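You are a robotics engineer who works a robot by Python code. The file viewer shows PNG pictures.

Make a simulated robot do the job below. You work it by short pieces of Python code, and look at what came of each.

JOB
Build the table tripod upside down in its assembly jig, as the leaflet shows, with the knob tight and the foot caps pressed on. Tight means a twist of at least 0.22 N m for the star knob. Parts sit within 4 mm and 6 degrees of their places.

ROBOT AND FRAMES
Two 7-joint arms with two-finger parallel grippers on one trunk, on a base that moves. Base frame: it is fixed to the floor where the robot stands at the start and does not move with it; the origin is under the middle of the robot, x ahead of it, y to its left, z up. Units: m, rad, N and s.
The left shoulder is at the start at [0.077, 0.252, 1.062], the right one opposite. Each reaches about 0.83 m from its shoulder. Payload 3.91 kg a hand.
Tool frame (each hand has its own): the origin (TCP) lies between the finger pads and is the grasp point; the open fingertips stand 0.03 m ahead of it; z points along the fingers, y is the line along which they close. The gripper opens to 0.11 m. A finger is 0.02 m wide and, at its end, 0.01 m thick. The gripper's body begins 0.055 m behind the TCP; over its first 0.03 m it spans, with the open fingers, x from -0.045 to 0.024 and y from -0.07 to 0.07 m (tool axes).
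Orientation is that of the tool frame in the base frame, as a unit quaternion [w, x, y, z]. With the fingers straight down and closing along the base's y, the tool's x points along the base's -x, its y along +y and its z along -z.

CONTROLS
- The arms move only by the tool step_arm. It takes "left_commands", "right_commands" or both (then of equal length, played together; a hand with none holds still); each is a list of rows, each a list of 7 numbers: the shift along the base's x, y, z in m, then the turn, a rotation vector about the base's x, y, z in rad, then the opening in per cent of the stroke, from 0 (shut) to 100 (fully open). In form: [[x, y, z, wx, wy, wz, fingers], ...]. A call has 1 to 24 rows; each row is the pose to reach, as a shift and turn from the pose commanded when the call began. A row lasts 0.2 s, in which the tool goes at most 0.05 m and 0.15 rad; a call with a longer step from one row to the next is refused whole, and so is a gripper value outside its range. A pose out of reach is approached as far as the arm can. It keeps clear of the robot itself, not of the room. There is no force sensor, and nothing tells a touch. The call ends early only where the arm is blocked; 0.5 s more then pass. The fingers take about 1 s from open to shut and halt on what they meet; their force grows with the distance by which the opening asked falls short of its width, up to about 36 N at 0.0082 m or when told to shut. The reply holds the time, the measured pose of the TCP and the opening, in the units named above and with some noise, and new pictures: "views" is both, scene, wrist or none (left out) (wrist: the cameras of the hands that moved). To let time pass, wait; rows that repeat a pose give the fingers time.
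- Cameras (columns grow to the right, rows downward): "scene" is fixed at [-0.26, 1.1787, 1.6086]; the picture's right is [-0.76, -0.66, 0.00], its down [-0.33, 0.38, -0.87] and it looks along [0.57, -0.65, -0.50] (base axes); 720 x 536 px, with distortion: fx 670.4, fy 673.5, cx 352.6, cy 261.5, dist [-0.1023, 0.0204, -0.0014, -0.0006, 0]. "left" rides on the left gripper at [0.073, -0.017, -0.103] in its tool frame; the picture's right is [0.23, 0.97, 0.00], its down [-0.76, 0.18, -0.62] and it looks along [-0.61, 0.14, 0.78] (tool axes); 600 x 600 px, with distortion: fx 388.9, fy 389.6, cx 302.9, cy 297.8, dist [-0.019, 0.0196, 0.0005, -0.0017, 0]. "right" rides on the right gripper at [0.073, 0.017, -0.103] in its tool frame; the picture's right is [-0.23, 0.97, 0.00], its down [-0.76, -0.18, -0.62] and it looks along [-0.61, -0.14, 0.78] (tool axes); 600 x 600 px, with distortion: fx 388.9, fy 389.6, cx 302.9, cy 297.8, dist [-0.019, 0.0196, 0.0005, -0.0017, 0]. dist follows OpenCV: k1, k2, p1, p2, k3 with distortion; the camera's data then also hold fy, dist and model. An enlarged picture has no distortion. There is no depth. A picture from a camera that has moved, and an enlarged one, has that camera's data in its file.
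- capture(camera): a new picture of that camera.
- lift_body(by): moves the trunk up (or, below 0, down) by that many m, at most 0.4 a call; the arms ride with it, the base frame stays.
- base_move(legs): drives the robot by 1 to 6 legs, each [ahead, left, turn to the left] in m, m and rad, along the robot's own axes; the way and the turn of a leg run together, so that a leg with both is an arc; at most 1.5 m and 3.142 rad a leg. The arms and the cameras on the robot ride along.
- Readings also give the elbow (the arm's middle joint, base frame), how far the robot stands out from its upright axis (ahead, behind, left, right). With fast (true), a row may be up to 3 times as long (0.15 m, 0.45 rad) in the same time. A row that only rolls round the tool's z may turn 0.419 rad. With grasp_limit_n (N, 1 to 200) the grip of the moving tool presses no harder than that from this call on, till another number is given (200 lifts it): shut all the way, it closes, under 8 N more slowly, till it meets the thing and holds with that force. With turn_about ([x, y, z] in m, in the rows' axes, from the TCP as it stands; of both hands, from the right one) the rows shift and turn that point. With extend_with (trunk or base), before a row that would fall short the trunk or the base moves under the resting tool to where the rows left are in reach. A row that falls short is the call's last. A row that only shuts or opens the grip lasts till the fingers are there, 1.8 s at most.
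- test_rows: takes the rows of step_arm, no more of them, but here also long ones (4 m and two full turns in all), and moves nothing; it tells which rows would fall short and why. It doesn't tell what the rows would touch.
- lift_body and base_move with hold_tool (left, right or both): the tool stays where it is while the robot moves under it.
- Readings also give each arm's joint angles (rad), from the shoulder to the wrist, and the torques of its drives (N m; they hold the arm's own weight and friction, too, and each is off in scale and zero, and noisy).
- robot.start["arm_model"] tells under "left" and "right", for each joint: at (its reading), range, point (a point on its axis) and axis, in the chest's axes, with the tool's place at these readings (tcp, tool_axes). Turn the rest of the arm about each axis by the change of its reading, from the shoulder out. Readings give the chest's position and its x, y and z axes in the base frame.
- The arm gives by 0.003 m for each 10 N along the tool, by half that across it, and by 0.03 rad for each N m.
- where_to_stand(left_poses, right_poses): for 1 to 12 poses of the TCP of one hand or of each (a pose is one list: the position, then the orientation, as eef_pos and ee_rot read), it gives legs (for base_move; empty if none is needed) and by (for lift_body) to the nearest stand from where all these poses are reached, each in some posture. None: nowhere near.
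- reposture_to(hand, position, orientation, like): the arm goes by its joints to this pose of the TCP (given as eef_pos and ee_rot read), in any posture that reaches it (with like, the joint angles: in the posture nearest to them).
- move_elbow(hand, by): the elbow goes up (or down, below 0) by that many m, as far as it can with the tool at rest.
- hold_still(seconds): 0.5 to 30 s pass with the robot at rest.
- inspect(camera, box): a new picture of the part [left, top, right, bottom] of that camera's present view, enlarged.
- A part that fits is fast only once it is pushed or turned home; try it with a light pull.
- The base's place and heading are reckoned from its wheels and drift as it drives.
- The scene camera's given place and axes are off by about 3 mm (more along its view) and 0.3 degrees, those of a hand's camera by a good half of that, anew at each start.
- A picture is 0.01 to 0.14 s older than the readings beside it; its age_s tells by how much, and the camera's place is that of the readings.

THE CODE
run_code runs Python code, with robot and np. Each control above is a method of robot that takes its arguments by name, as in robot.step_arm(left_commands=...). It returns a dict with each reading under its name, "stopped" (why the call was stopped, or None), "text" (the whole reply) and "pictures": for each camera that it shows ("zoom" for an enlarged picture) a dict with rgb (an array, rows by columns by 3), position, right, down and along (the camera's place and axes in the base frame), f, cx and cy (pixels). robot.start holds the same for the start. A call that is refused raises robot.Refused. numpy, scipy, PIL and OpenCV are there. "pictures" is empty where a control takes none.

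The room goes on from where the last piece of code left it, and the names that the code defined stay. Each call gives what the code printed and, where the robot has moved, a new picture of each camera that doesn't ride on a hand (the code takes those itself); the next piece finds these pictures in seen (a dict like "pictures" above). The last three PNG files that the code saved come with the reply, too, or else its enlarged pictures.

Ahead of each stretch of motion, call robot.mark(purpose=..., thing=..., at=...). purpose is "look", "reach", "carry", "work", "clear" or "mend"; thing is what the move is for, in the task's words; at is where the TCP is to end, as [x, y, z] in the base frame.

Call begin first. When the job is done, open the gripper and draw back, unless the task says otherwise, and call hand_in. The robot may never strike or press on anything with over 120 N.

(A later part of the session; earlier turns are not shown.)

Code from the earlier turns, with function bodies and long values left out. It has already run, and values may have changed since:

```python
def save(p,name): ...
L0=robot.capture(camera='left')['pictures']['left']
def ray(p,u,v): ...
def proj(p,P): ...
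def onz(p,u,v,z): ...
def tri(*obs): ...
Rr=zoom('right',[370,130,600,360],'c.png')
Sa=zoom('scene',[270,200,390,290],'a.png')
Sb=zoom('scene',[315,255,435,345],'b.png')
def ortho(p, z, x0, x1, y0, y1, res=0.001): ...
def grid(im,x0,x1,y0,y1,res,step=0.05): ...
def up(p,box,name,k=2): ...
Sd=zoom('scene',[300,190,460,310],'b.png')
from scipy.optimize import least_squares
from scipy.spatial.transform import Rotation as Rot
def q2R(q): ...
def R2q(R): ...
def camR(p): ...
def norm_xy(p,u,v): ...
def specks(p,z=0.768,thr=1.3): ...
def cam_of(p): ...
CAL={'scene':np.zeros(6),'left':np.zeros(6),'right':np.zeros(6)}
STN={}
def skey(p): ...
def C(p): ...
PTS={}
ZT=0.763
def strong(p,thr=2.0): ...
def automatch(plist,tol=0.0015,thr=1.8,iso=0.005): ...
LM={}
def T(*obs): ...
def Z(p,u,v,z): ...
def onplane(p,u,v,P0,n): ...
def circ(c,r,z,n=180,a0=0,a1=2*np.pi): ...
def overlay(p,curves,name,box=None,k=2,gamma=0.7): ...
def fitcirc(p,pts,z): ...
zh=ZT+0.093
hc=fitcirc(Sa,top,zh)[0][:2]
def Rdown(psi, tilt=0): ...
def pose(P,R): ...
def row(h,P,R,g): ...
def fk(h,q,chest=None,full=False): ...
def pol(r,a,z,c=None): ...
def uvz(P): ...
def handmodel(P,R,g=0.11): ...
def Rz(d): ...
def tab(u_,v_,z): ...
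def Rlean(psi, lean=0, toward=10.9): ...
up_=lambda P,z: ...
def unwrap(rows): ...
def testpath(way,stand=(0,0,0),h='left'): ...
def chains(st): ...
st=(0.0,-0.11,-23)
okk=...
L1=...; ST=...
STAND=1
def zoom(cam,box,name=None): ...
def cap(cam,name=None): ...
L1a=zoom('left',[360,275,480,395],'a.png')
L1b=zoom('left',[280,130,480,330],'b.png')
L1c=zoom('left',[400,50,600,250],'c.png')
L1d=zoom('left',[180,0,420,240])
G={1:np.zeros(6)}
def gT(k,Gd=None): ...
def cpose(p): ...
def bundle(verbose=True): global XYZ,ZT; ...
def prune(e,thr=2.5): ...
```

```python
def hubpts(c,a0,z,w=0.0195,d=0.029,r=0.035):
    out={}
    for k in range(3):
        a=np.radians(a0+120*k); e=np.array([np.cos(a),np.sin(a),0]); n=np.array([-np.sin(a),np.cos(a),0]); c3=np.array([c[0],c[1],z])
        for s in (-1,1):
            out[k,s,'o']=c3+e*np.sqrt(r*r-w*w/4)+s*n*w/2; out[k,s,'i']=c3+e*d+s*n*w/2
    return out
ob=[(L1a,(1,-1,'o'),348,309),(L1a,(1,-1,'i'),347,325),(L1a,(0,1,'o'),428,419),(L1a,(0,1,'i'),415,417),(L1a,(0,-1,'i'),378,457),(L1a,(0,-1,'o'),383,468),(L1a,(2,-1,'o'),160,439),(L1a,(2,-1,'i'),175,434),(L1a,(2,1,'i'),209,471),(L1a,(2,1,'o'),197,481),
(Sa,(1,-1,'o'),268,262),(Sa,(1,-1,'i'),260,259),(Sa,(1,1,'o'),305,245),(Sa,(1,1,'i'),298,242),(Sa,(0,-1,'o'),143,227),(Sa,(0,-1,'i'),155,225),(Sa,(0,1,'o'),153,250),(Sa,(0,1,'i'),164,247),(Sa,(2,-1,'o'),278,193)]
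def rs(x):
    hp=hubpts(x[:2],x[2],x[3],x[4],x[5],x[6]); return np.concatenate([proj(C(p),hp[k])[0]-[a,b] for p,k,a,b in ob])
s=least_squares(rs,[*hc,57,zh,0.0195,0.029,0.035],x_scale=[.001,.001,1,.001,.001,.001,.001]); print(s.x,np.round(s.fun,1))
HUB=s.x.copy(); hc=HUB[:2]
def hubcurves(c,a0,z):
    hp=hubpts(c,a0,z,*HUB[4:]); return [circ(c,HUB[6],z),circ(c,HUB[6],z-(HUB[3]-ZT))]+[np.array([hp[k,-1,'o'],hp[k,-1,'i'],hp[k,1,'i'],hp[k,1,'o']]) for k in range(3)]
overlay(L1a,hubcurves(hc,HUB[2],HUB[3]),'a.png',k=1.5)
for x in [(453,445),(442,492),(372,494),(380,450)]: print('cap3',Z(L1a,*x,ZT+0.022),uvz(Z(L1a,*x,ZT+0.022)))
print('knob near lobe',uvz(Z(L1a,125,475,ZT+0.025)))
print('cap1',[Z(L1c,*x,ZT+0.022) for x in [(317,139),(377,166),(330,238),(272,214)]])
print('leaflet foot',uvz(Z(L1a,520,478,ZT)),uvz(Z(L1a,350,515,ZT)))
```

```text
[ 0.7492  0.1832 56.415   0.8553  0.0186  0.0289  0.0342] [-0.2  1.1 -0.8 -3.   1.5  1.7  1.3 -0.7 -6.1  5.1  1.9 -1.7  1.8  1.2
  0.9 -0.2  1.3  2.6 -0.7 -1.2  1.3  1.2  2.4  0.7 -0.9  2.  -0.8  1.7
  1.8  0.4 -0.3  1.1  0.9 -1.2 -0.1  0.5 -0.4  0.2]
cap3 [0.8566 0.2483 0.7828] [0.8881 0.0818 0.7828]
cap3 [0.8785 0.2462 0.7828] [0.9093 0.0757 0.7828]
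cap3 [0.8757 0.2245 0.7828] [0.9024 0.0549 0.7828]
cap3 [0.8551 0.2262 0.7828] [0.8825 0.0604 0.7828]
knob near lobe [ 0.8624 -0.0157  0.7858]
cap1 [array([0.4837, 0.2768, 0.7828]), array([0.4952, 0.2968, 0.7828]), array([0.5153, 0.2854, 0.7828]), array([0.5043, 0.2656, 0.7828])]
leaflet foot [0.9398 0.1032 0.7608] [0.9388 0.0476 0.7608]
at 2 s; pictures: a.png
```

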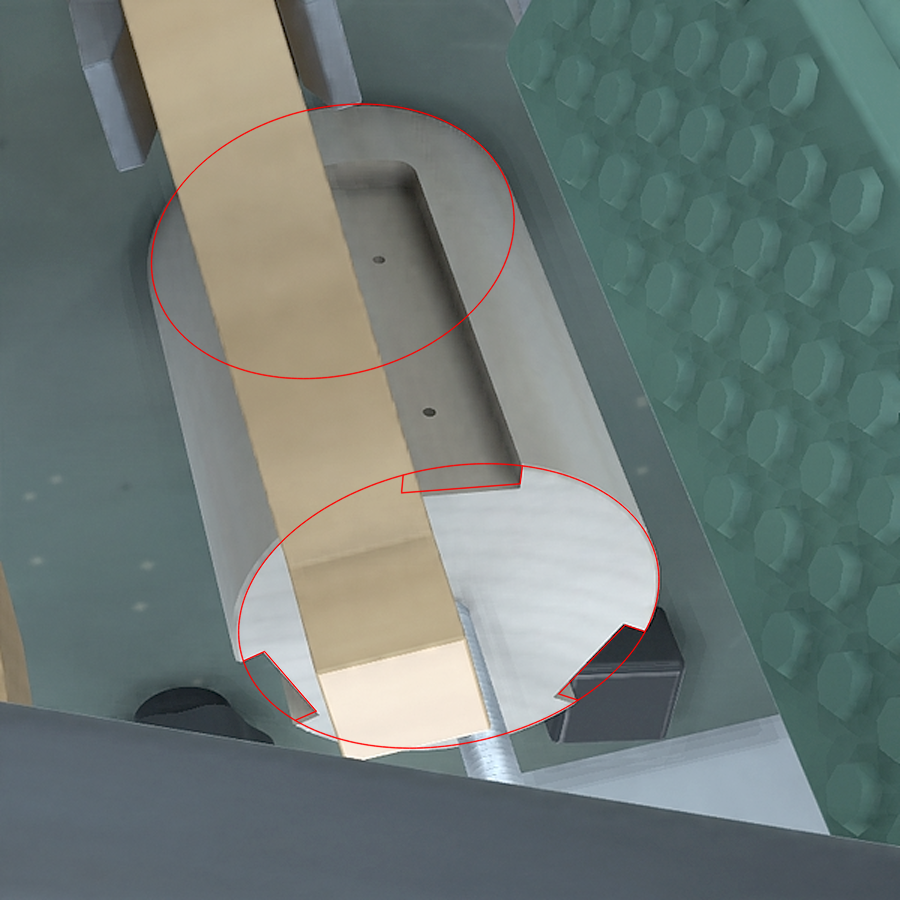

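```python
def W2B(P,R):
    t,Rg=gT(STAND); return Rg.T@(np.array(P)-t),Rg.T@R
def B2W(P,R):
    t,Rg=gT(STAND); return Rg@np.array(P)+t,Rg@R
def meas(): return B2W(np.array(ST['left_eef_pos']),q2R(ST['left_ee_rot']))
CMD={h:(np.array(ST[h+'_eef_pos']),q2R(ST[h+'_ee_rot'])) for h in ('left','right')}
def Rof(s):  # state: x,y,z,psi(deg),tilt rotvec x,y (deg),opening %
    return Rot.from_rotvec(np.radians([s[4],s[5],0])).as_matrix()@Rdown(s[3])
def state_of(P,R,g,near):
    zt=R[:,2]; ax=np.cross([0,0,-1],zt); n=np.linalg.norm(ax); tv=ax/n*np.arcsin(min(n,1)) if n>1e-9 else np.zeros(3)
    R2=Rot.from_rotvec(-tv).as_matrix()@R; psi=np.degrees(np.arctan2(-R2[1,0],-R2[0,0])); psi+=360*np.round((near-psi)/360)
    return np.array([*P,psi,*np.degrees(tv[:2]),g])
CUR=state_of(*B2W(*CMD['left']),100,0)
def S(P,psi,g,tilt=(0,0)): return np.array([P[0],P[1],P[2],psi,tilt[0],tilt[1],g],float)
def lean(deg,toward): return (deg*np.sin(np.radians(toward)),-deg*np.cos(np.radians(toward)))
def plan(ways,v=0.04,w=0.14,blend=0.04,vend=None,start=None):
    pts=[state_of(*B2W(*CMD['left']),CUR[6],CUR[3]) if start is None else start]+[np.array(x,float) for x in ways]
    def dur(a,b): return max(np.linalg.norm(b[:3]-a[:3])/v,np.radians(np.linalg.norm(b[3:6]-a[3:6]))/w,1e-6)
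    dense=[pts[0]]
    for i in range(1,len(pts)):
        if i<len(pts)-1:
            a,b,c=pts[i-1],pts[i],pts[i+1]
            bl=blend[i-1] if isinstance(blend,(list,tuple)) else blend
            f1=min(0.5,bl/v/dur(a,b)); f2=min(0.5,bl/v/dur(b,c)); p0=b+(a-b)*f1; p2=b+(c-b)*f2
            for t in np.linspace(0,1,15): dense.append((1-t)**2*p0+2*t*(1-t)*b+t*t*p2)
        else: dense.append(pts[i])
    dense=np.array(dense); s=np.concatenate([[0],np.cumsum([dur(a,b) for a,b in zip(dense[:-1],dense[1:])])])
    Lr=s[-1]; n=int(np.ceil(Lr+(1.2 if Lr>1.5 else 0)))
    n=max(n,1); wv=np.ones(n)
    if n>=3: wv[0]=0.55; wv[-1]=0.4
    if n>=6: wv[-2]=0.8
    while (wv/wv.sum()*Lr).max()>1.03: wv=np.insert(wv,1,1.0)
    ss=np.cumsum(wv)/wv.sum()*Lr
    return np.stack([np.interp(ss,s,dense[:,k]) for k in range(7)],1)
def torows(states): return unwrap([row('left',*W2B(s[:3],Rof(s)),np.clip(s[6],0,100)) for s in states])
def run(states,test=True,**kw):
    global ST,CUR
    states=np.array(states); nb=int(np.ceil(len(states)/24))
    if test:
        idx=np.unique(np.round(np.linspace(0,len(states)-1,min(24,len(states)))).astype(int))
        t=robot.test_rows(left_commands=torows(states[idx]))['text']
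        if 'every row' not in t: print('NOT MOVED:',t); return False
    for part in np.array_split(states,nb):
        ST=robot.step_arm(left_commands=torows(part),**kw)
        CMD['left']=W2B(part[-1][:3],Rof(part[-1])); CUR=part[-1].copy()
        if ST['stopped'] or 'short' in ST['text']:
            print('STOPPED',ST['text']); CMD['left']=(np.array(ST['left_eef_pos']),q2R(ST['left_ee_rot'])); CUR=state_of(*meas(),CUR[6],CUR[3]); return False
    rep(); return True
def rep():
    m=state_of(*meas(),ST['left_gripper_width'],CUR[3]); print('t',ST['time_s'],'meas',m,'err mm',np.round((m[:3]-CUR[:3])*1000,1),'deg',np.round(m[3:6]-CUR[3:6],2),'\n q',ST['left_joint angles'],'tau',ST['left_joint torques'],'elbow',ST['left_elbow'],'chest z',ST['chest position'][2])
def go(ways,v=0.04,w=0.14,blend=0.04,**kw): return run(plan(ways,v,w,blend),**kw)
def mark(purpose,thing,at): robot.mark(purpose=purpose,thing=thing,at=[float(round(x,4)) for x in at[:3]])
psiH=HUB[2]+120
ways=[S([0.68,0.165,1.04],130,90),S([*hc,1.0],psiH-8,87),S([*hc,0.965],psiH,87)]
pl=plan(ways,w=0.145); print(len(pl)); print(pl[::3])
mark('reach','hub',[*hc,0.855])
if run(pl): L2=cap('left','l.png')
```

```text
26
[[  0.4547   0.0912   1.0819 -18.6314   0.0008   0.003   99.7104]
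 [  0.4913   0.1032   1.0751   5.5479   0.0007   0.0025  98.1307]
 [  0.528    0.1152   1.0683  29.7272   0.0005   0.002   96.551 ]
 [  0.5647   0.1272   1.0615  53.9065   0.0004   0.0015  94.9713]
 [  0.6013   0.1392   1.0546  78.0858   0.0003   0.001   93.3917]
 [  0.638    0.1512   1.0478 102.2651   0.0001   0.0006  91.812 ]
 [  0.6748   0.1632   1.0405 126.4444   0.       0.0001  90.2236]
 [  0.7171   0.1748   1.0185 150.6237   0.       0.      88.3894]
 [  0.7492   0.1832   0.9791 173.191    0.       0.      87.    ]]
t 8.0 meas [  0.75     0.1852   0.9639 176.4399   0.1153  -0.0009   0.0963] err mm [ 0.8  1.9 -1.1] deg [ 0.02  0.12 -0.  ] 
 q [-0.278, 2.403, 0.223, 0.974, -0.668, 1.326, 0.087] tau [16.33, 7.57, 5.26, -5.14, 0.0, -0.18, -0.15] elbow [0.4462, 0.2149, 1.2058] chest z 1.0724
at 8 s; pictures: scene, l.png
```

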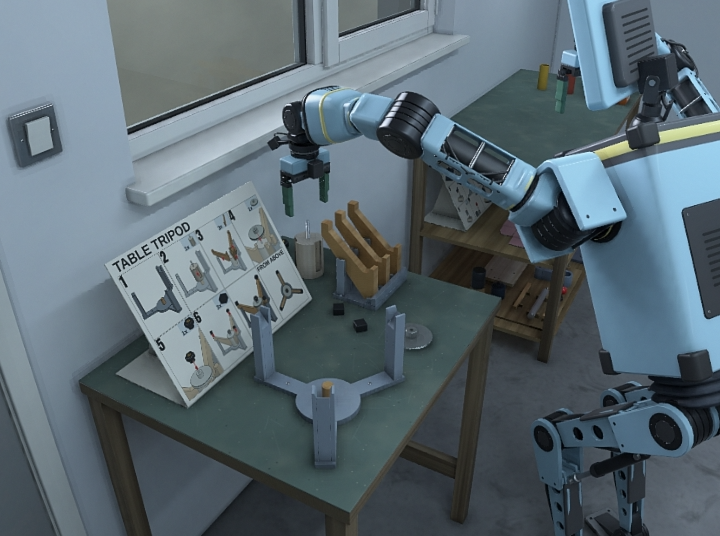

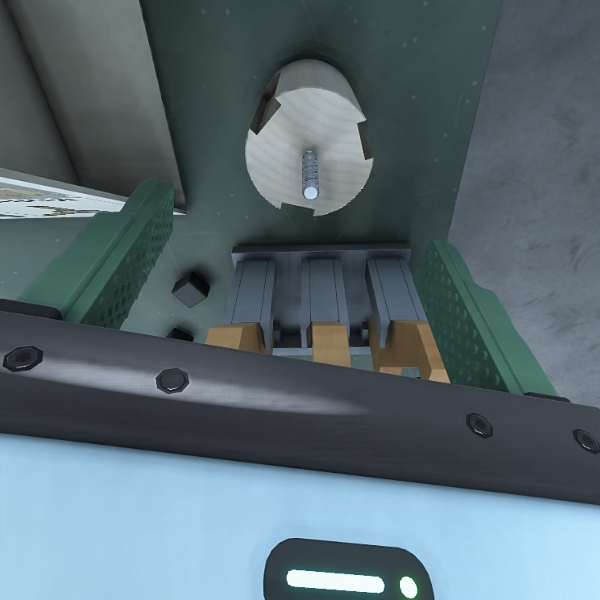

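```python
L2a=zoom('left',[225,50,395,220],'a.png'); L2b=zoom('left',[160,220,460,400],'b.png'); L2c=zoom('left',[330,0,510,250])
S2=zoom('scene',[250,120,370,240],'c.png')
overlay(L2a,hubcurves(hc,HUB[2],HUB[3]),'a.png',k=1.5)
overlay(S2,handmodel(*meas(),ST['left_gripper_width']),'c.png',k=1.5)
```

```text
at 8 s; pictures: b.png, a.png, c.png
```

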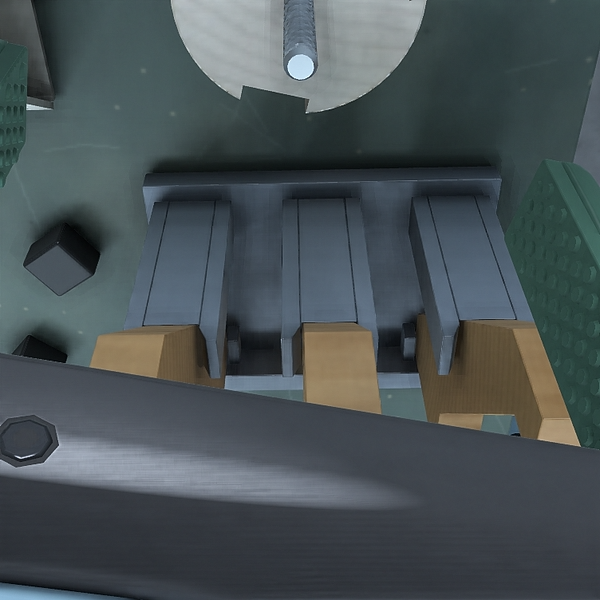

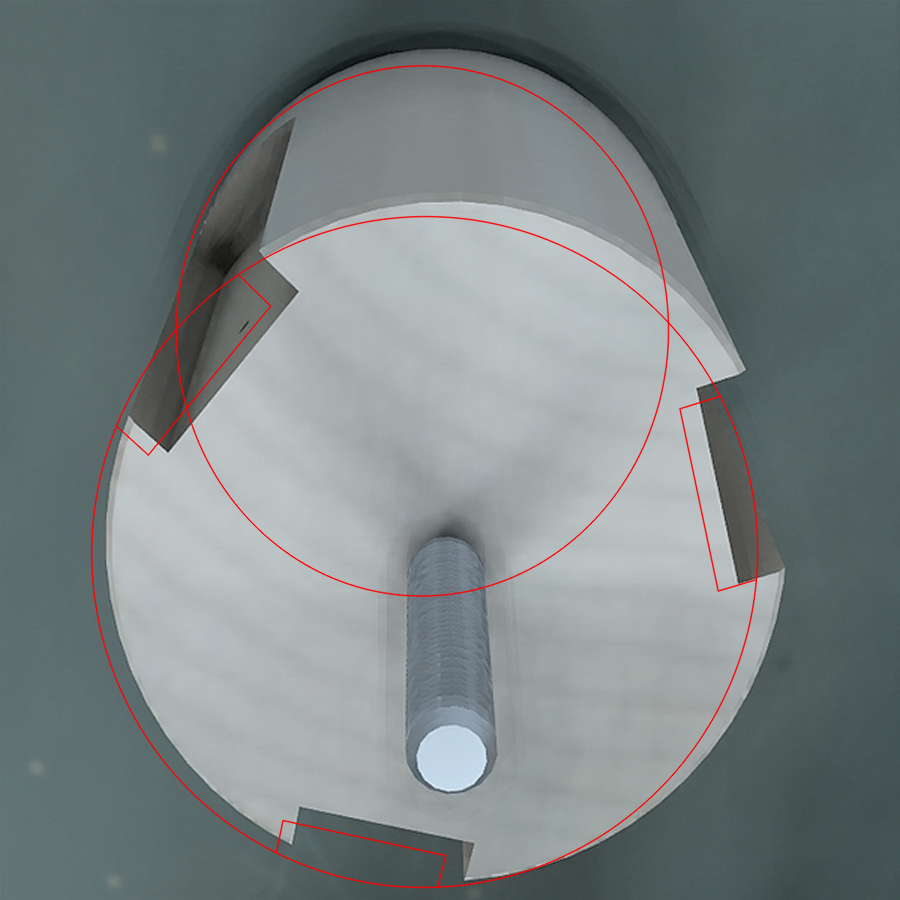

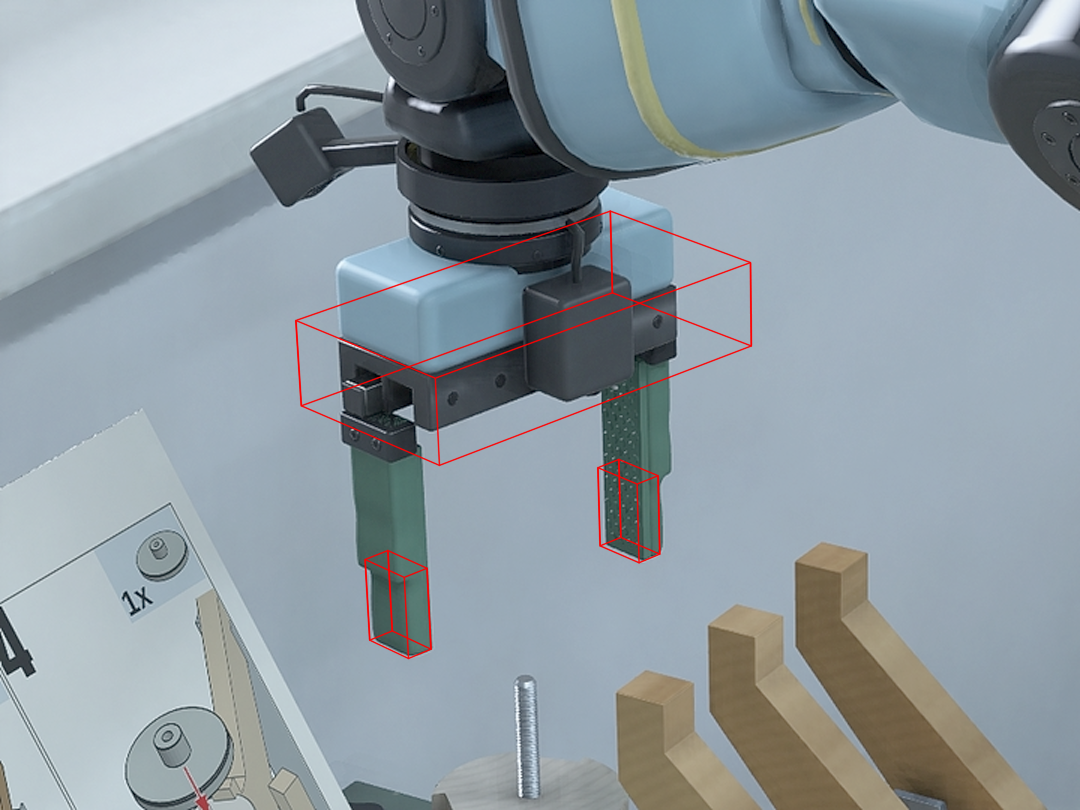

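```python
def k15(x,y,k=1.5): return ((x+0.5)/k-0.5,(y+0.5)/k-0.5)
ob2=[(L2a,k,*k15(x,y)) for k,x,y in [((0,-1,'o'),260,250),((0,-1,'i'),298,292),((0,1,'i'),168,451),((0,1,'o'),129,416),((2,1,'o'),746,371),((2,1,'i'),697,388),((2,-1,'i'),738,582),((2,-1,'o'),784,569),((1,-1,'o'),292,844),((1,-1,'i'),300,807),((1,1,'i'),473,843),((1,1,'o'),465,880)]]
ob=[o for o in ob if not (o[0] is L1a and o[1]==(0,-1,'i'))]+[(L1a,(0,-1,'i'),*k15(557,694))]
for p,k,a,b in ob+ob2:
    if k[2]=='i': PTS.setdefault('m_hub%d%d'%k[:2],[]).append((p,a,b))
PTS['m_stud']=[(Sa,226,123.5),(L2a,*k15(452,758))]
bundle()
S2b=zoom('scene',[270,240,390,330])
automatch([L2a,L2b,L2c,S2b,Sa],tol=0.001)
prune(bundle(False)); bundle()
ob=ob+ob2
s=least_squares(rs,HUB,x_scale=[.001,.001,1,.001,.001,.001,.001],loss='soft_l1'); print(s.x,np.round(s.fun,1)); HUB=s.x.copy(); hc=HUB[:2]
print({k:v for k,v in XYZ.items() if not k.startswith('t')}); print(STN)
overlay(L2a,hubcurves(hc,HUB[2],HUB[3]),'a.png',k=1.5)
def fingers(p,g):
    P,R=meas(); return handmodel(P,R,g)[:2]
overlay(L2,fingers(L2,ST['left_gripper_width']),'b.png',[60,140,560,340],k=2)
```

```text
n 134 med 0.25 ZT 0.7605 +- 0.0017 G {1: array([ 0.0007,  0.0006, -0.0001,  0.    ,  0.    , -0.008 ])}
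scene [-0.0005  0.0002  0.0019 -0.0015 -0.0025  0.0009] [0.0016 0.0014 0.003  0.0004 0.0013 0.0008]
left [-0.0005  0.      0.0011 -0.0001 -0.0027 -0.0005] [0.0005 0.001  0.0012 0.0011 0.0012 0.0014]
bad [('m_l3a', 'left', 4.6), ('m_l3b', 'right', 3.6)]
n 143 med 0.25 ZT 0.7608 +- 0.0017 G {1: array([ 0.0005,  0.0007, -0.0001, -0.    ,  0.0001, -0.0079])}
scene [-0.0004  0.0001  0.0025 -0.0015 -0.0026  0.001 ] [0.0016 0.0013 0.0029 0.0004 0.0013 0.0008]
left [-0.0005  0.0001  0.0011 -0.0005 -0.0026 -0.0005] [0.0005 0.001  0.0011 0.0009 0.0012 0.0013]
bad [('m_l3a', 'left', 4.6), ('m_l3b', 'right', 3.6)]
[ 0.7502  0.1824 56.8455  0.855   0.0198  0.0285  0.0347] [-0.3  0.9 -1.  -1.   2.8  0.8  0.1 -2.3  0.9  0.3 -1.6  2.  -0.1 -0.5
  2.9  4.4 -1.4  1.7  0.8  1.6  0.6  0.6  0.5  1.3 -0.7  0.4  0.1 -0.1
 -0.4  0.4  0.1 -0.4  0.8  1.   0.1 -0.4 -2.6  1.   0.   2.1  0.1 -1.2
 -0.1 -0.4  0.9  0.4 -0.8  0.9  0.1 -0.2  0.2  0.2 -0.4 -0.2 -0.2  0.2
 -0.3 -0.6  0.1 -0.4 -1.1 -0.1]
{'rivF': array([0.4815, 0.5172, 0.7731]), 'rivR': array([0.3639, 0.4156, 0.7735]), 'peg': array([0.3928, 0.5003, 0.8085]), 'm_disc': array([0.3984, 0.2384, 0.7837]), 'forkF1': array([0.5263, 0.5164, 0.8868]), 'forkF2': array([0.5218, 0.5353, 0.8874]), 'forkFb1': array([0.5259, 0.5152, 0.7728]), 'forkFb2': array([0.5217, 0.5362, 0.7725]), 'm_h1': array([0.7213, 0.1839, 0.8368]), 'm_h2': array([0.7219, 0.1839, 0.7974]), 'm_l1a': array([0.5337, 0.1995, 0.8581]), 'm_l1b': array([0.5371, 0.1811, 0.8578]), 'm_l3a': array([0.5555, 0.0851, 0.8581]), 'm_l3b': array([0.5591, 0.0675, 0.8579]), 'm_l2f1': array([0.6586, 0.1644, 0.9401]), 'm_l2f2': array([0.6617, 0.1462, 0.94  ]), 'm_l2f3': array([0.6765, 0.1679, 0.9403]), 'm_l2f4': array([0.6795, 0.1494, 0.9398]), 'm_hub1-1': array([0.7223, 0.1938, 0.8553]), 'm_hub01':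 array([0.7577, 0.2117, 0.8555]), 'm_hub2-1': array([0.7543, 0.1525, 0.8551]), 'm_hub21': array([0.7716, 0.1611, 0.8536]), 'm_hub11': array([0.7211, 0.1741, 0.8551]), 'm_hub0-1': array([0.774 , 0.2009, 0.8551]), 'm_stud': array([0.7502, 0.1824, 0.9011])}
{('left', np.float64(0.2592), np.float64(0.3423), np.float64(1.1864)): array([ 0.    ,  0.0001, -0.0002, -0.    , -0.0008, -0.0005]), ('right', np.float64(0.2912), np.float64(-0.0139), np.float64(1.2829)): array([-0.    ,  0.    , -0.    ,  0.0001, -0.    , -0.0001]), ('left', np.float64(0.3722), np.float64(0.1054), np.float64(1.1867)): array([-0.    , -0.0001,  0.0002,  0.    ,  0.    ,  0.0004]), ('left', np.float64(0.8195), np.float64(0.2029), np.float64(1.0677)): array([-0.    , -0.    ,  0.    , -0.0001,  0.0002, -0.    ])}
at 8 s; pictures: a.png, b.png
```

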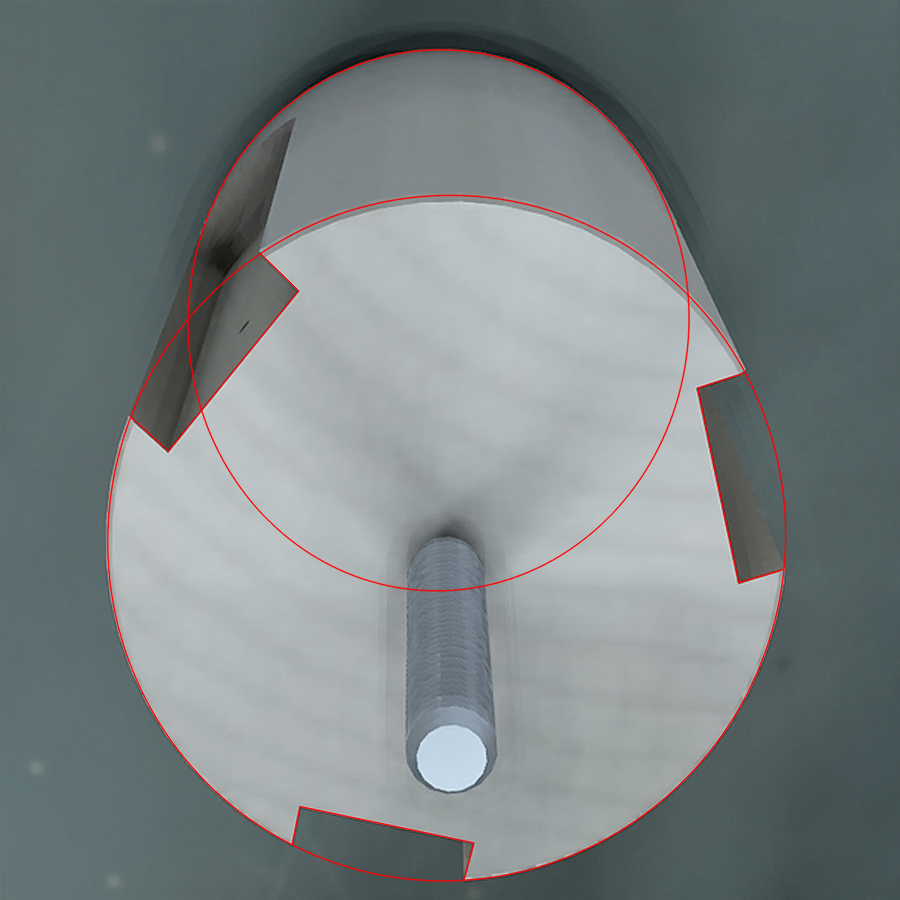

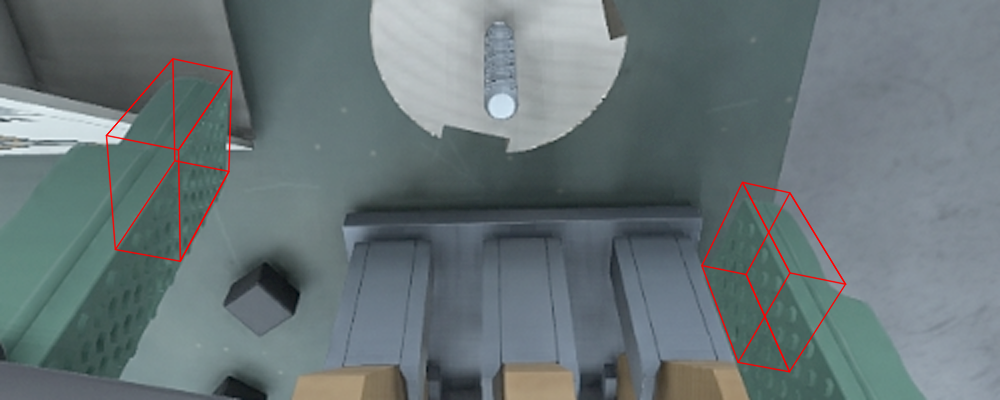

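```python
MT=[]
def camtcp(p,add=True):
    R=q2R(ST['left_ee_rot']); P=np.array(ST['left_eef_pos'])
    if add: MT.append((R.T@(p['position']-P),R.T@camR(p)))
    mp=np.mean([m[0] for m in MT],0); mR=Rot.from_matrix([m[1] for m in MT]).mean().as_matrix()
    Rt=camR(p)@mR.T; return p['position']-Rt@mp,Rt
R_=q2R(robot.start['left_ee_rot']); MT.append((R_.T@(L0['position']-robot.start['left_eef_pos']),R_.T@camR(L0)))
R_=q2R([0,0.196,0.981,0]); MT.append((R_.T@(L1['position']-[0.4467,0.0923,1.0833]),R_.T@camR(L1)))
print(camtcp(L2),ST['left_eef_pos'],ST['left_ee_rot']); print([m[0] for m in MT])
def tool(p): return B2W(*camtcp(p,False))
def sync(p):
    global CUR
    CMD['left']=camtcp(p,False); CUR=state_of(*B2W(*CMD['left']),CUR[6],CUR[3])
sync(L2); print(CUR)
psiH=HUB[2]+120
mark('reach','hub',[*hc,0.854])
if go([S([*hc,0.92],psiH,86),S([*hc,0.854],psiH,84)],v=0.035):
    L3=cap('left'); camtcp(L3); print(state_of(*tool(L3),0,psiH))
    overlay(L3,hubcurves(hc,HUB[2],HUB[3]),'a.png',k=1.5)
```

```text
(array([0.7457, 0.1905, 0.9644]), array([[ 0.9985, -0.0554, -0.0003],
       [-0.0554, -0.9985,  0.0003],
       [-0.0004, -0.0003, -1.    ]])) [0.7479, 0.1909, 0.9641] [-0.001, 1.0, -0.027, 0.0]
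[array([ 0.0744, -0.0169, -0.1029]), array([ 0.0738, -0.0165, -0.1034]), array([ 0.0708, -0.0161, -0.1036])]
[  0.7477   0.1853   0.9643 176.3737   0.0178   0.0232  87.    ]
t 9.4 meas [  0.751    0.18     0.8533 176.9125   0.0031   0.1183   0.0932] err mm [ 0.8 -2.4 -0.7] deg [0.07 0.   0.12] 
 q [-0.476, 2.381, 0.244, 1.019, -0.658, 1.107, 0.11] tau [17.04, 5.89, 4.38, -5.1, 0.0, -0.27, -0.09] elbow [0.4624, 0.2119, 1.1605] chest z 1.0724
[  0.7498   0.1814   0.8535 176.8072   0.0011   0.0894   0.    ]
at 9 s; pictures: scene, a.png
```

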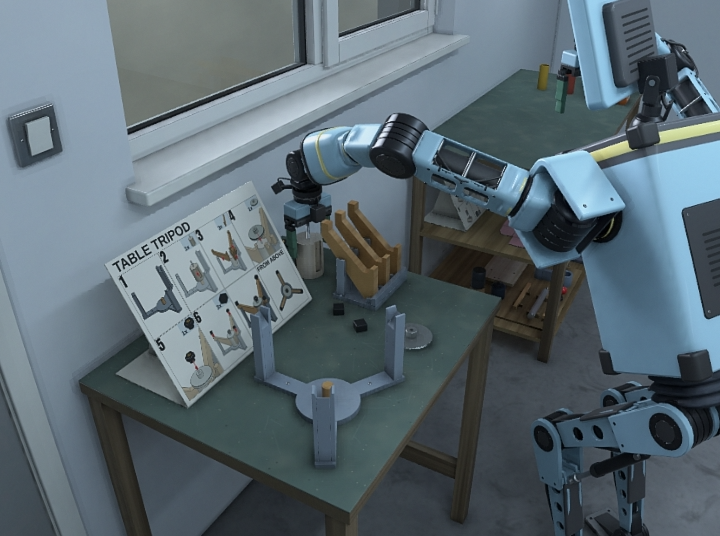

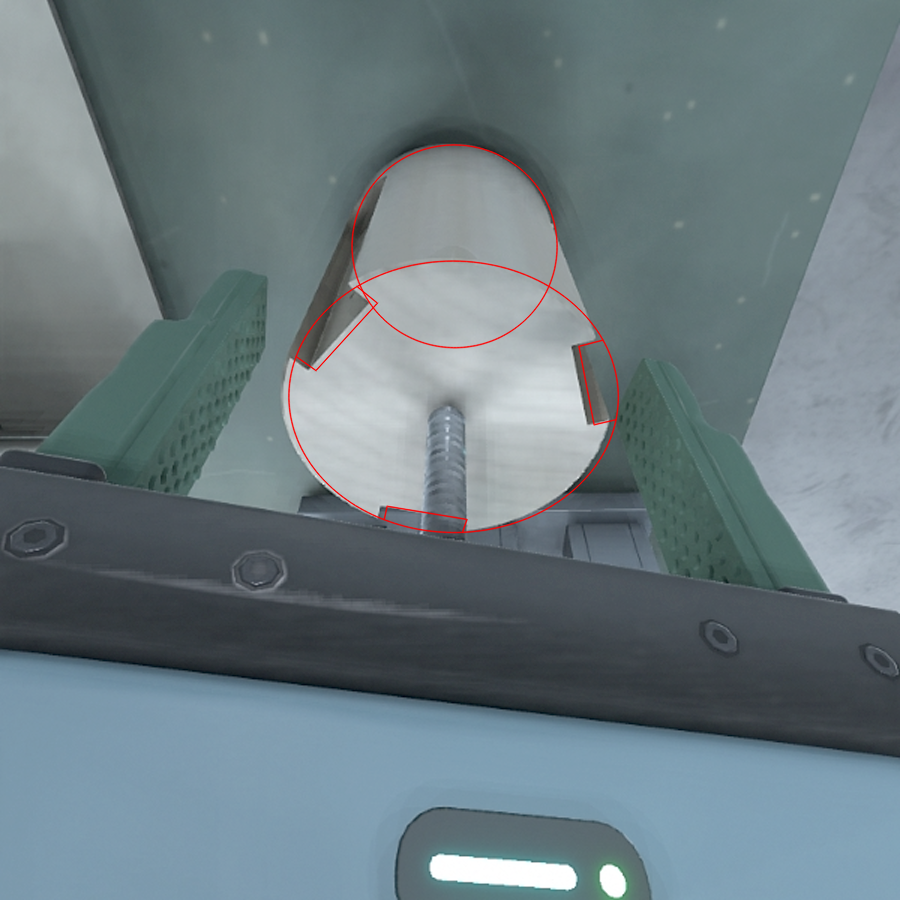

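```python
s1=CUR.copy(); s1[1]+=0.002; s1[6]=74; s2=s1.copy(); s2[6]=0
run([s1,s2],test=False)
L4=cap('left','l.png'); camtcp(L4); L4a=zoom('left',[160,80,450,370],'a.png'); print(ST['left_gripper_width'])
```

```text
t 10.7 meas [  0.7509   0.1824   0.8536 176.9125   0.0031   0.1183   0.0693] err mm [ 0.7 -2.  -0.4] deg [0.07 0.   0.12] 
 q [-0.478, 2.379, 0.243, 1.014, -0.656, 1.108, 0.105] tau [16.65, 6.4, 4.76, -5.49, 0.05, -0.1, -0.12] elbow [0.4631, 0.2122, 1.1597] chest z 1.0724
0.0693
at 11 s; pictures: scene, l.png, a.png
```

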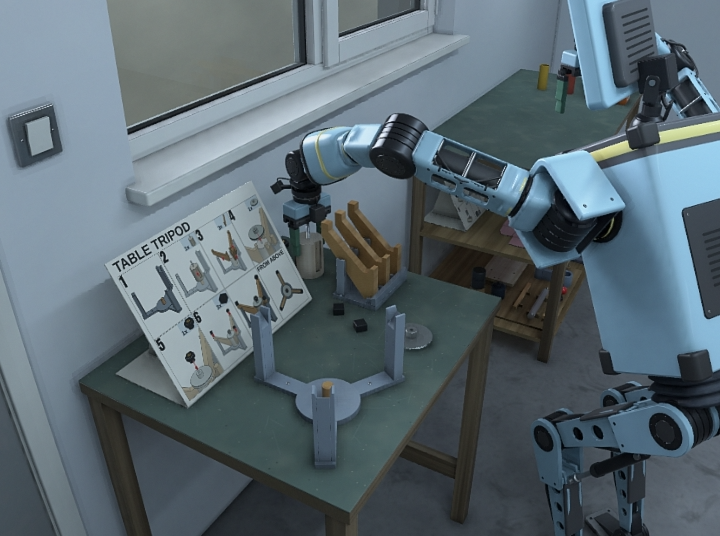

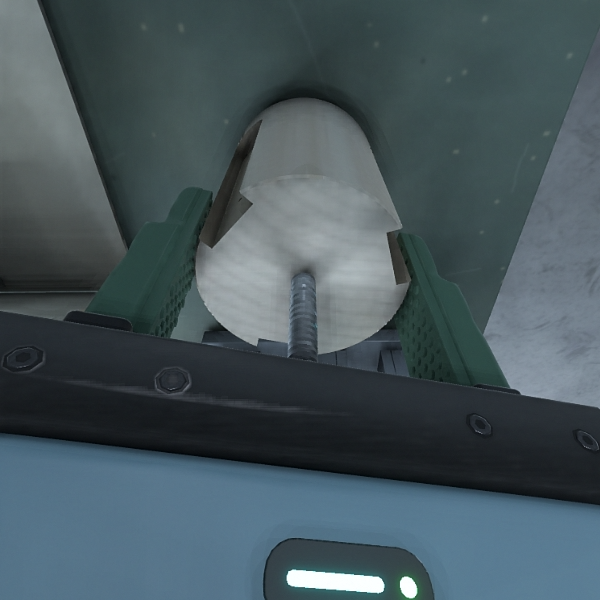

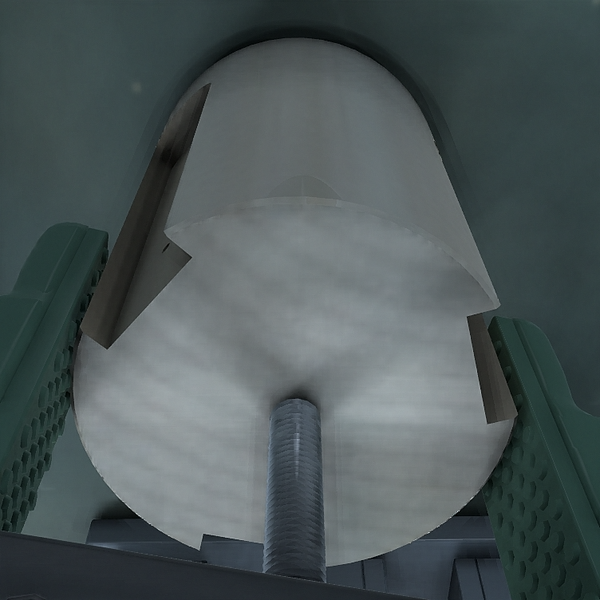

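```python
J=XYZ['peg'][:2].copy(); AJ=11.0
print(np.degrees(np.arctan2(*(XYZ['rivF'][:2]-J)[::-1])),np.degrees(np.arctan2(*(XYZ['rivR'][:2]-J)[::-1])))
CMD['left']=W2B(np.array([0.7505,0.1824,0.8537]),Rdown(psiH)); 
ways=[S([0.748,0.182,0.96],psiH,0),S([0.738,0.184,1.062],psiH,0),S([0.58,0.32,1.055],155,0),S([*(J+[0.02,-0.018]),0.97],134,0),S([*J,0.922],131,0)]
pl=plan(ways,v=0.04,blend=[0.03,0.03,0.08,0.03]); print(pl[:,:4])
mark('carry','hub',[*J,0.865])
if run(pl):
    L5=cap('left','l.png'); camtcp(L5); L5a=zoom('left',[160,80,450,370],'a.png'); S5=zoom('scene',[265,305,385,425],'b.png')
```

```text
10.791693170129706 -108.88780047558245
[[  0.75     0.1823   0.8756 176.8455]
 [  0.7491   0.1822   0.9153 176.8455]
 [  0.7477   0.1821   0.9551 176.8455]
 [  0.7446   0.1827   0.9947 176.8455]
 [  0.7407   0.1835   1.0343 176.8371]
 [  0.7209   0.1987   1.0607 174.4748]
 [  0.6908   0.2247   1.0599 170.3149]
 [  0.6606   0.2506   1.0586 166.1493]
 [  0.6305   0.2765   1.057  161.9928]
 [  0.6009   0.3027   1.0531 157.9611]
 [  0.5719   0.329    1.046  154.1135]
 [  0.5438   0.3553   1.0358 150.4781]
 [  0.5168   0.3814   1.0228 147.057 ]
 [  0.49     0.4074   1.0092 143.6886]
 [  0.4632   0.4334   0.9956 140.3203]
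 [  0.4363   0.4594   0.9819 136.952 ]
 [  0.4118   0.483    0.9621 133.7723]
 [  0.3986   0.4951   0.9359 131.8674]
 [  0.3928   0.5003   0.922  131.    ]]
t 15.0 meas [  0.3925   0.5009   0.921  131.0295  -0.0483  -0.1003   0.    ] err mm [-0.3  0.7 -1. ] deg [ 0.03 -0.05 -0.1 ] 
 q [1.621, 2.335, -1.381, 1.693, -1.241, 1.347, -1.098] tau [-4.95, 8.54, 9.19, -2.33, 0.16, -0.09, -0.1] elbow [0.104, 0.4036, 1.1703] chest z 1.0725
at 15 s; pictures: scene, l.png, a.png, b.png
```

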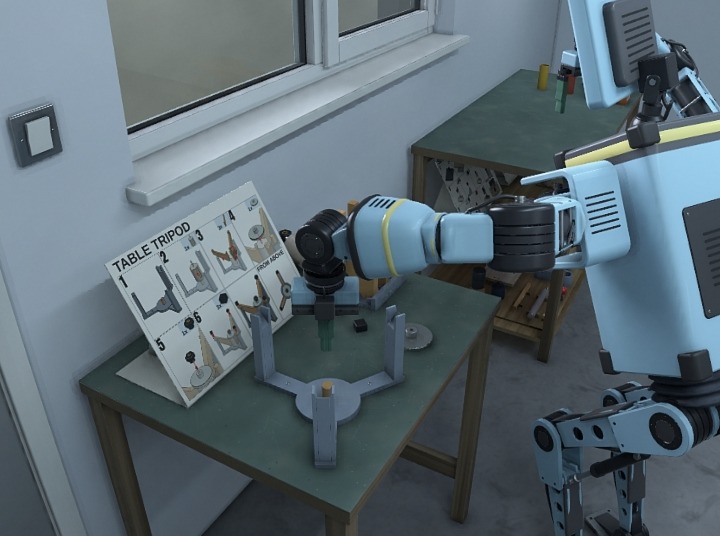

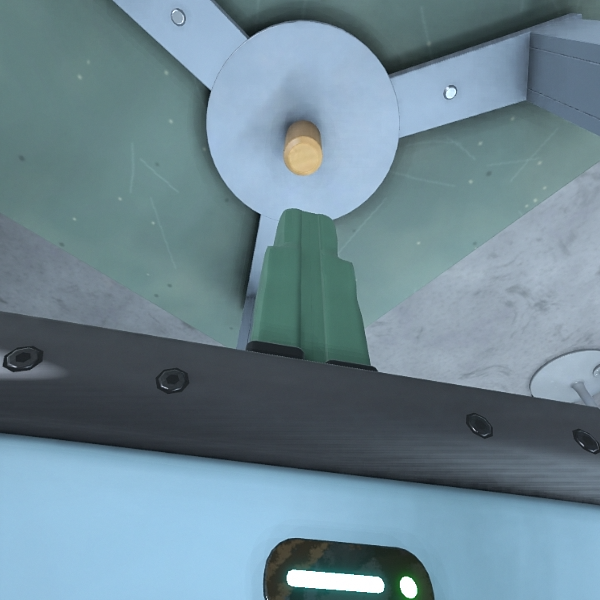

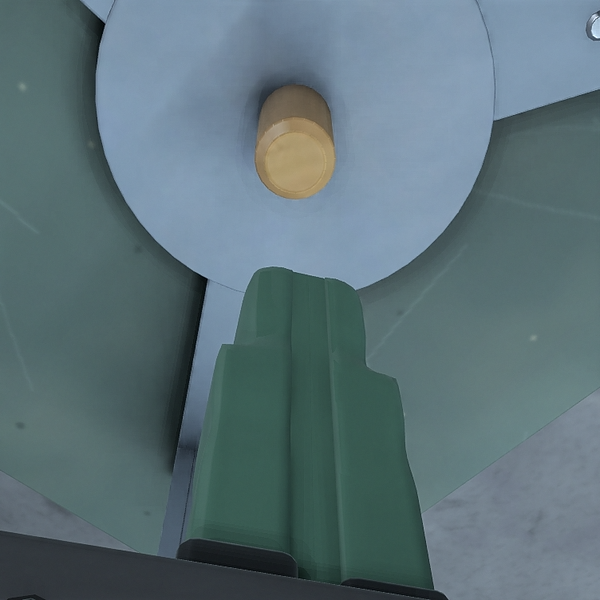

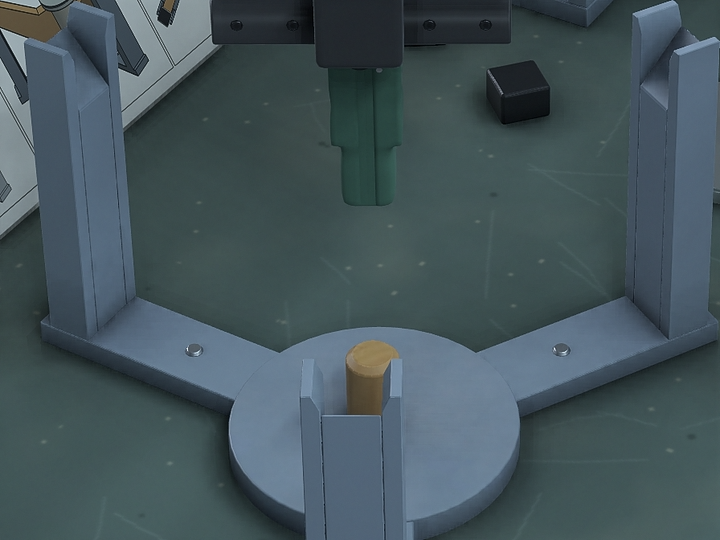

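```python
S5a=zoom('scene',[260,200,380,290],'a.png'); S5b=zoom('scene',[240,180,520,390],'b.png'); R5=cap('right','c.png')
```

```text
at 15 s; pictures: a.png, b.png, c.png
```

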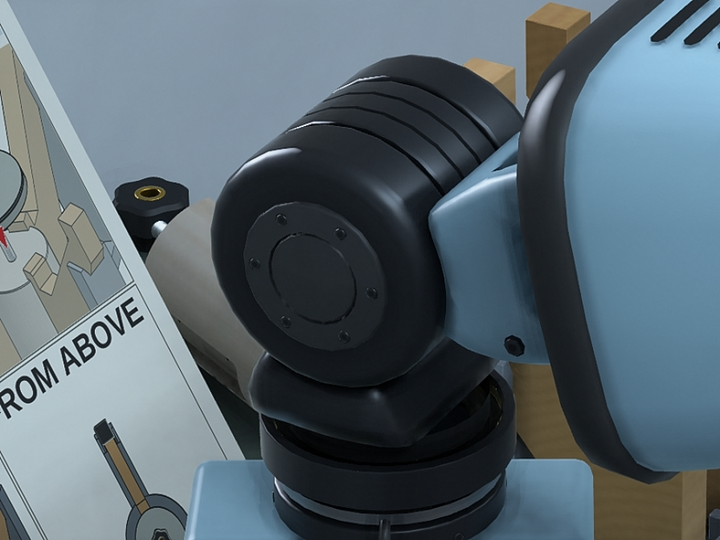

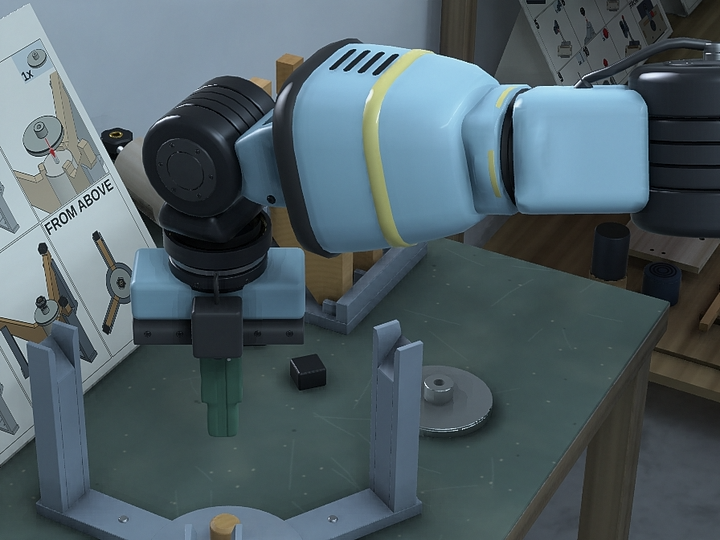

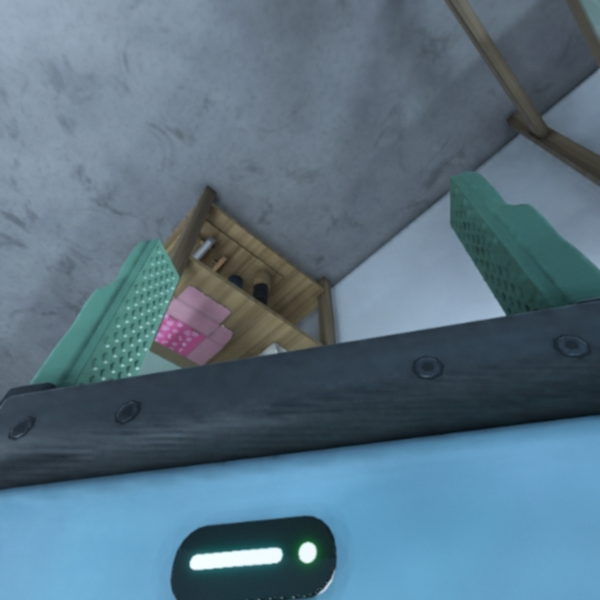

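```python
L5b=zoom('left',[130,0,330,200],'a.png'); L5c=zoom('left',[390,0,600,210],'b.png'); L5d=zoom('left',[0,30,240,270]); L5e=zoom('left',[330,100,570,340]); L5f=zoom('left',[250,100,355,205],'c.png')
print(ST['text'])
```

```text
time_s: 15.0
left_eef_pos: [0.388, 0.5033, 0.9212]
left_ee_rot: [0.0, 0.912, -0.411, 0.001]
left_gripper_width: 0.0
left_joint angles: [1.621, 2.335, -1.381, 1.693, -1.241, 1.347, -1.098]
left_joint torques: [-4.95, 8.54, 9.19, -2.33, 0.16, -0.09, -0.1]
left_elbow: [0.104, 0.4036, 1.1703]
right_eef_pos: [0.3247, -0.2796, 1.1797]
right_ee_rot: [0.0, 0.196, 0.981, 0.0]
right_gripper_width: 0.11
right_joint angles: [2.608, 0.236, -1.138, 1.667, -1.004, 2.009, -1.475]
right_joint torques: [11.89, 2.38, 8.92, -3.76, -0.11, 0.05, -0.1]
right_elbow: [0.2203, -0.53, 1.2259]
left joints allow a turn about the tool's z of: [1.92, -5.76]
trunk travel left (down, up): [-0.325, 0.189]
robot x, y, heading: [0.002, -0.1109, -0.396]
stands out: [0.443, 0.311, 0.777, 0.372]
chest position: [0.0561, -0.1333, 1.0725]
chest axes: [[0.7806, -0.3255, -0.5335], [0.3849, 0.923, 0.0], [0.4924, -0.2054, 0.8458]]
at 15 s; pictures: a.png, b.png, c.png
```

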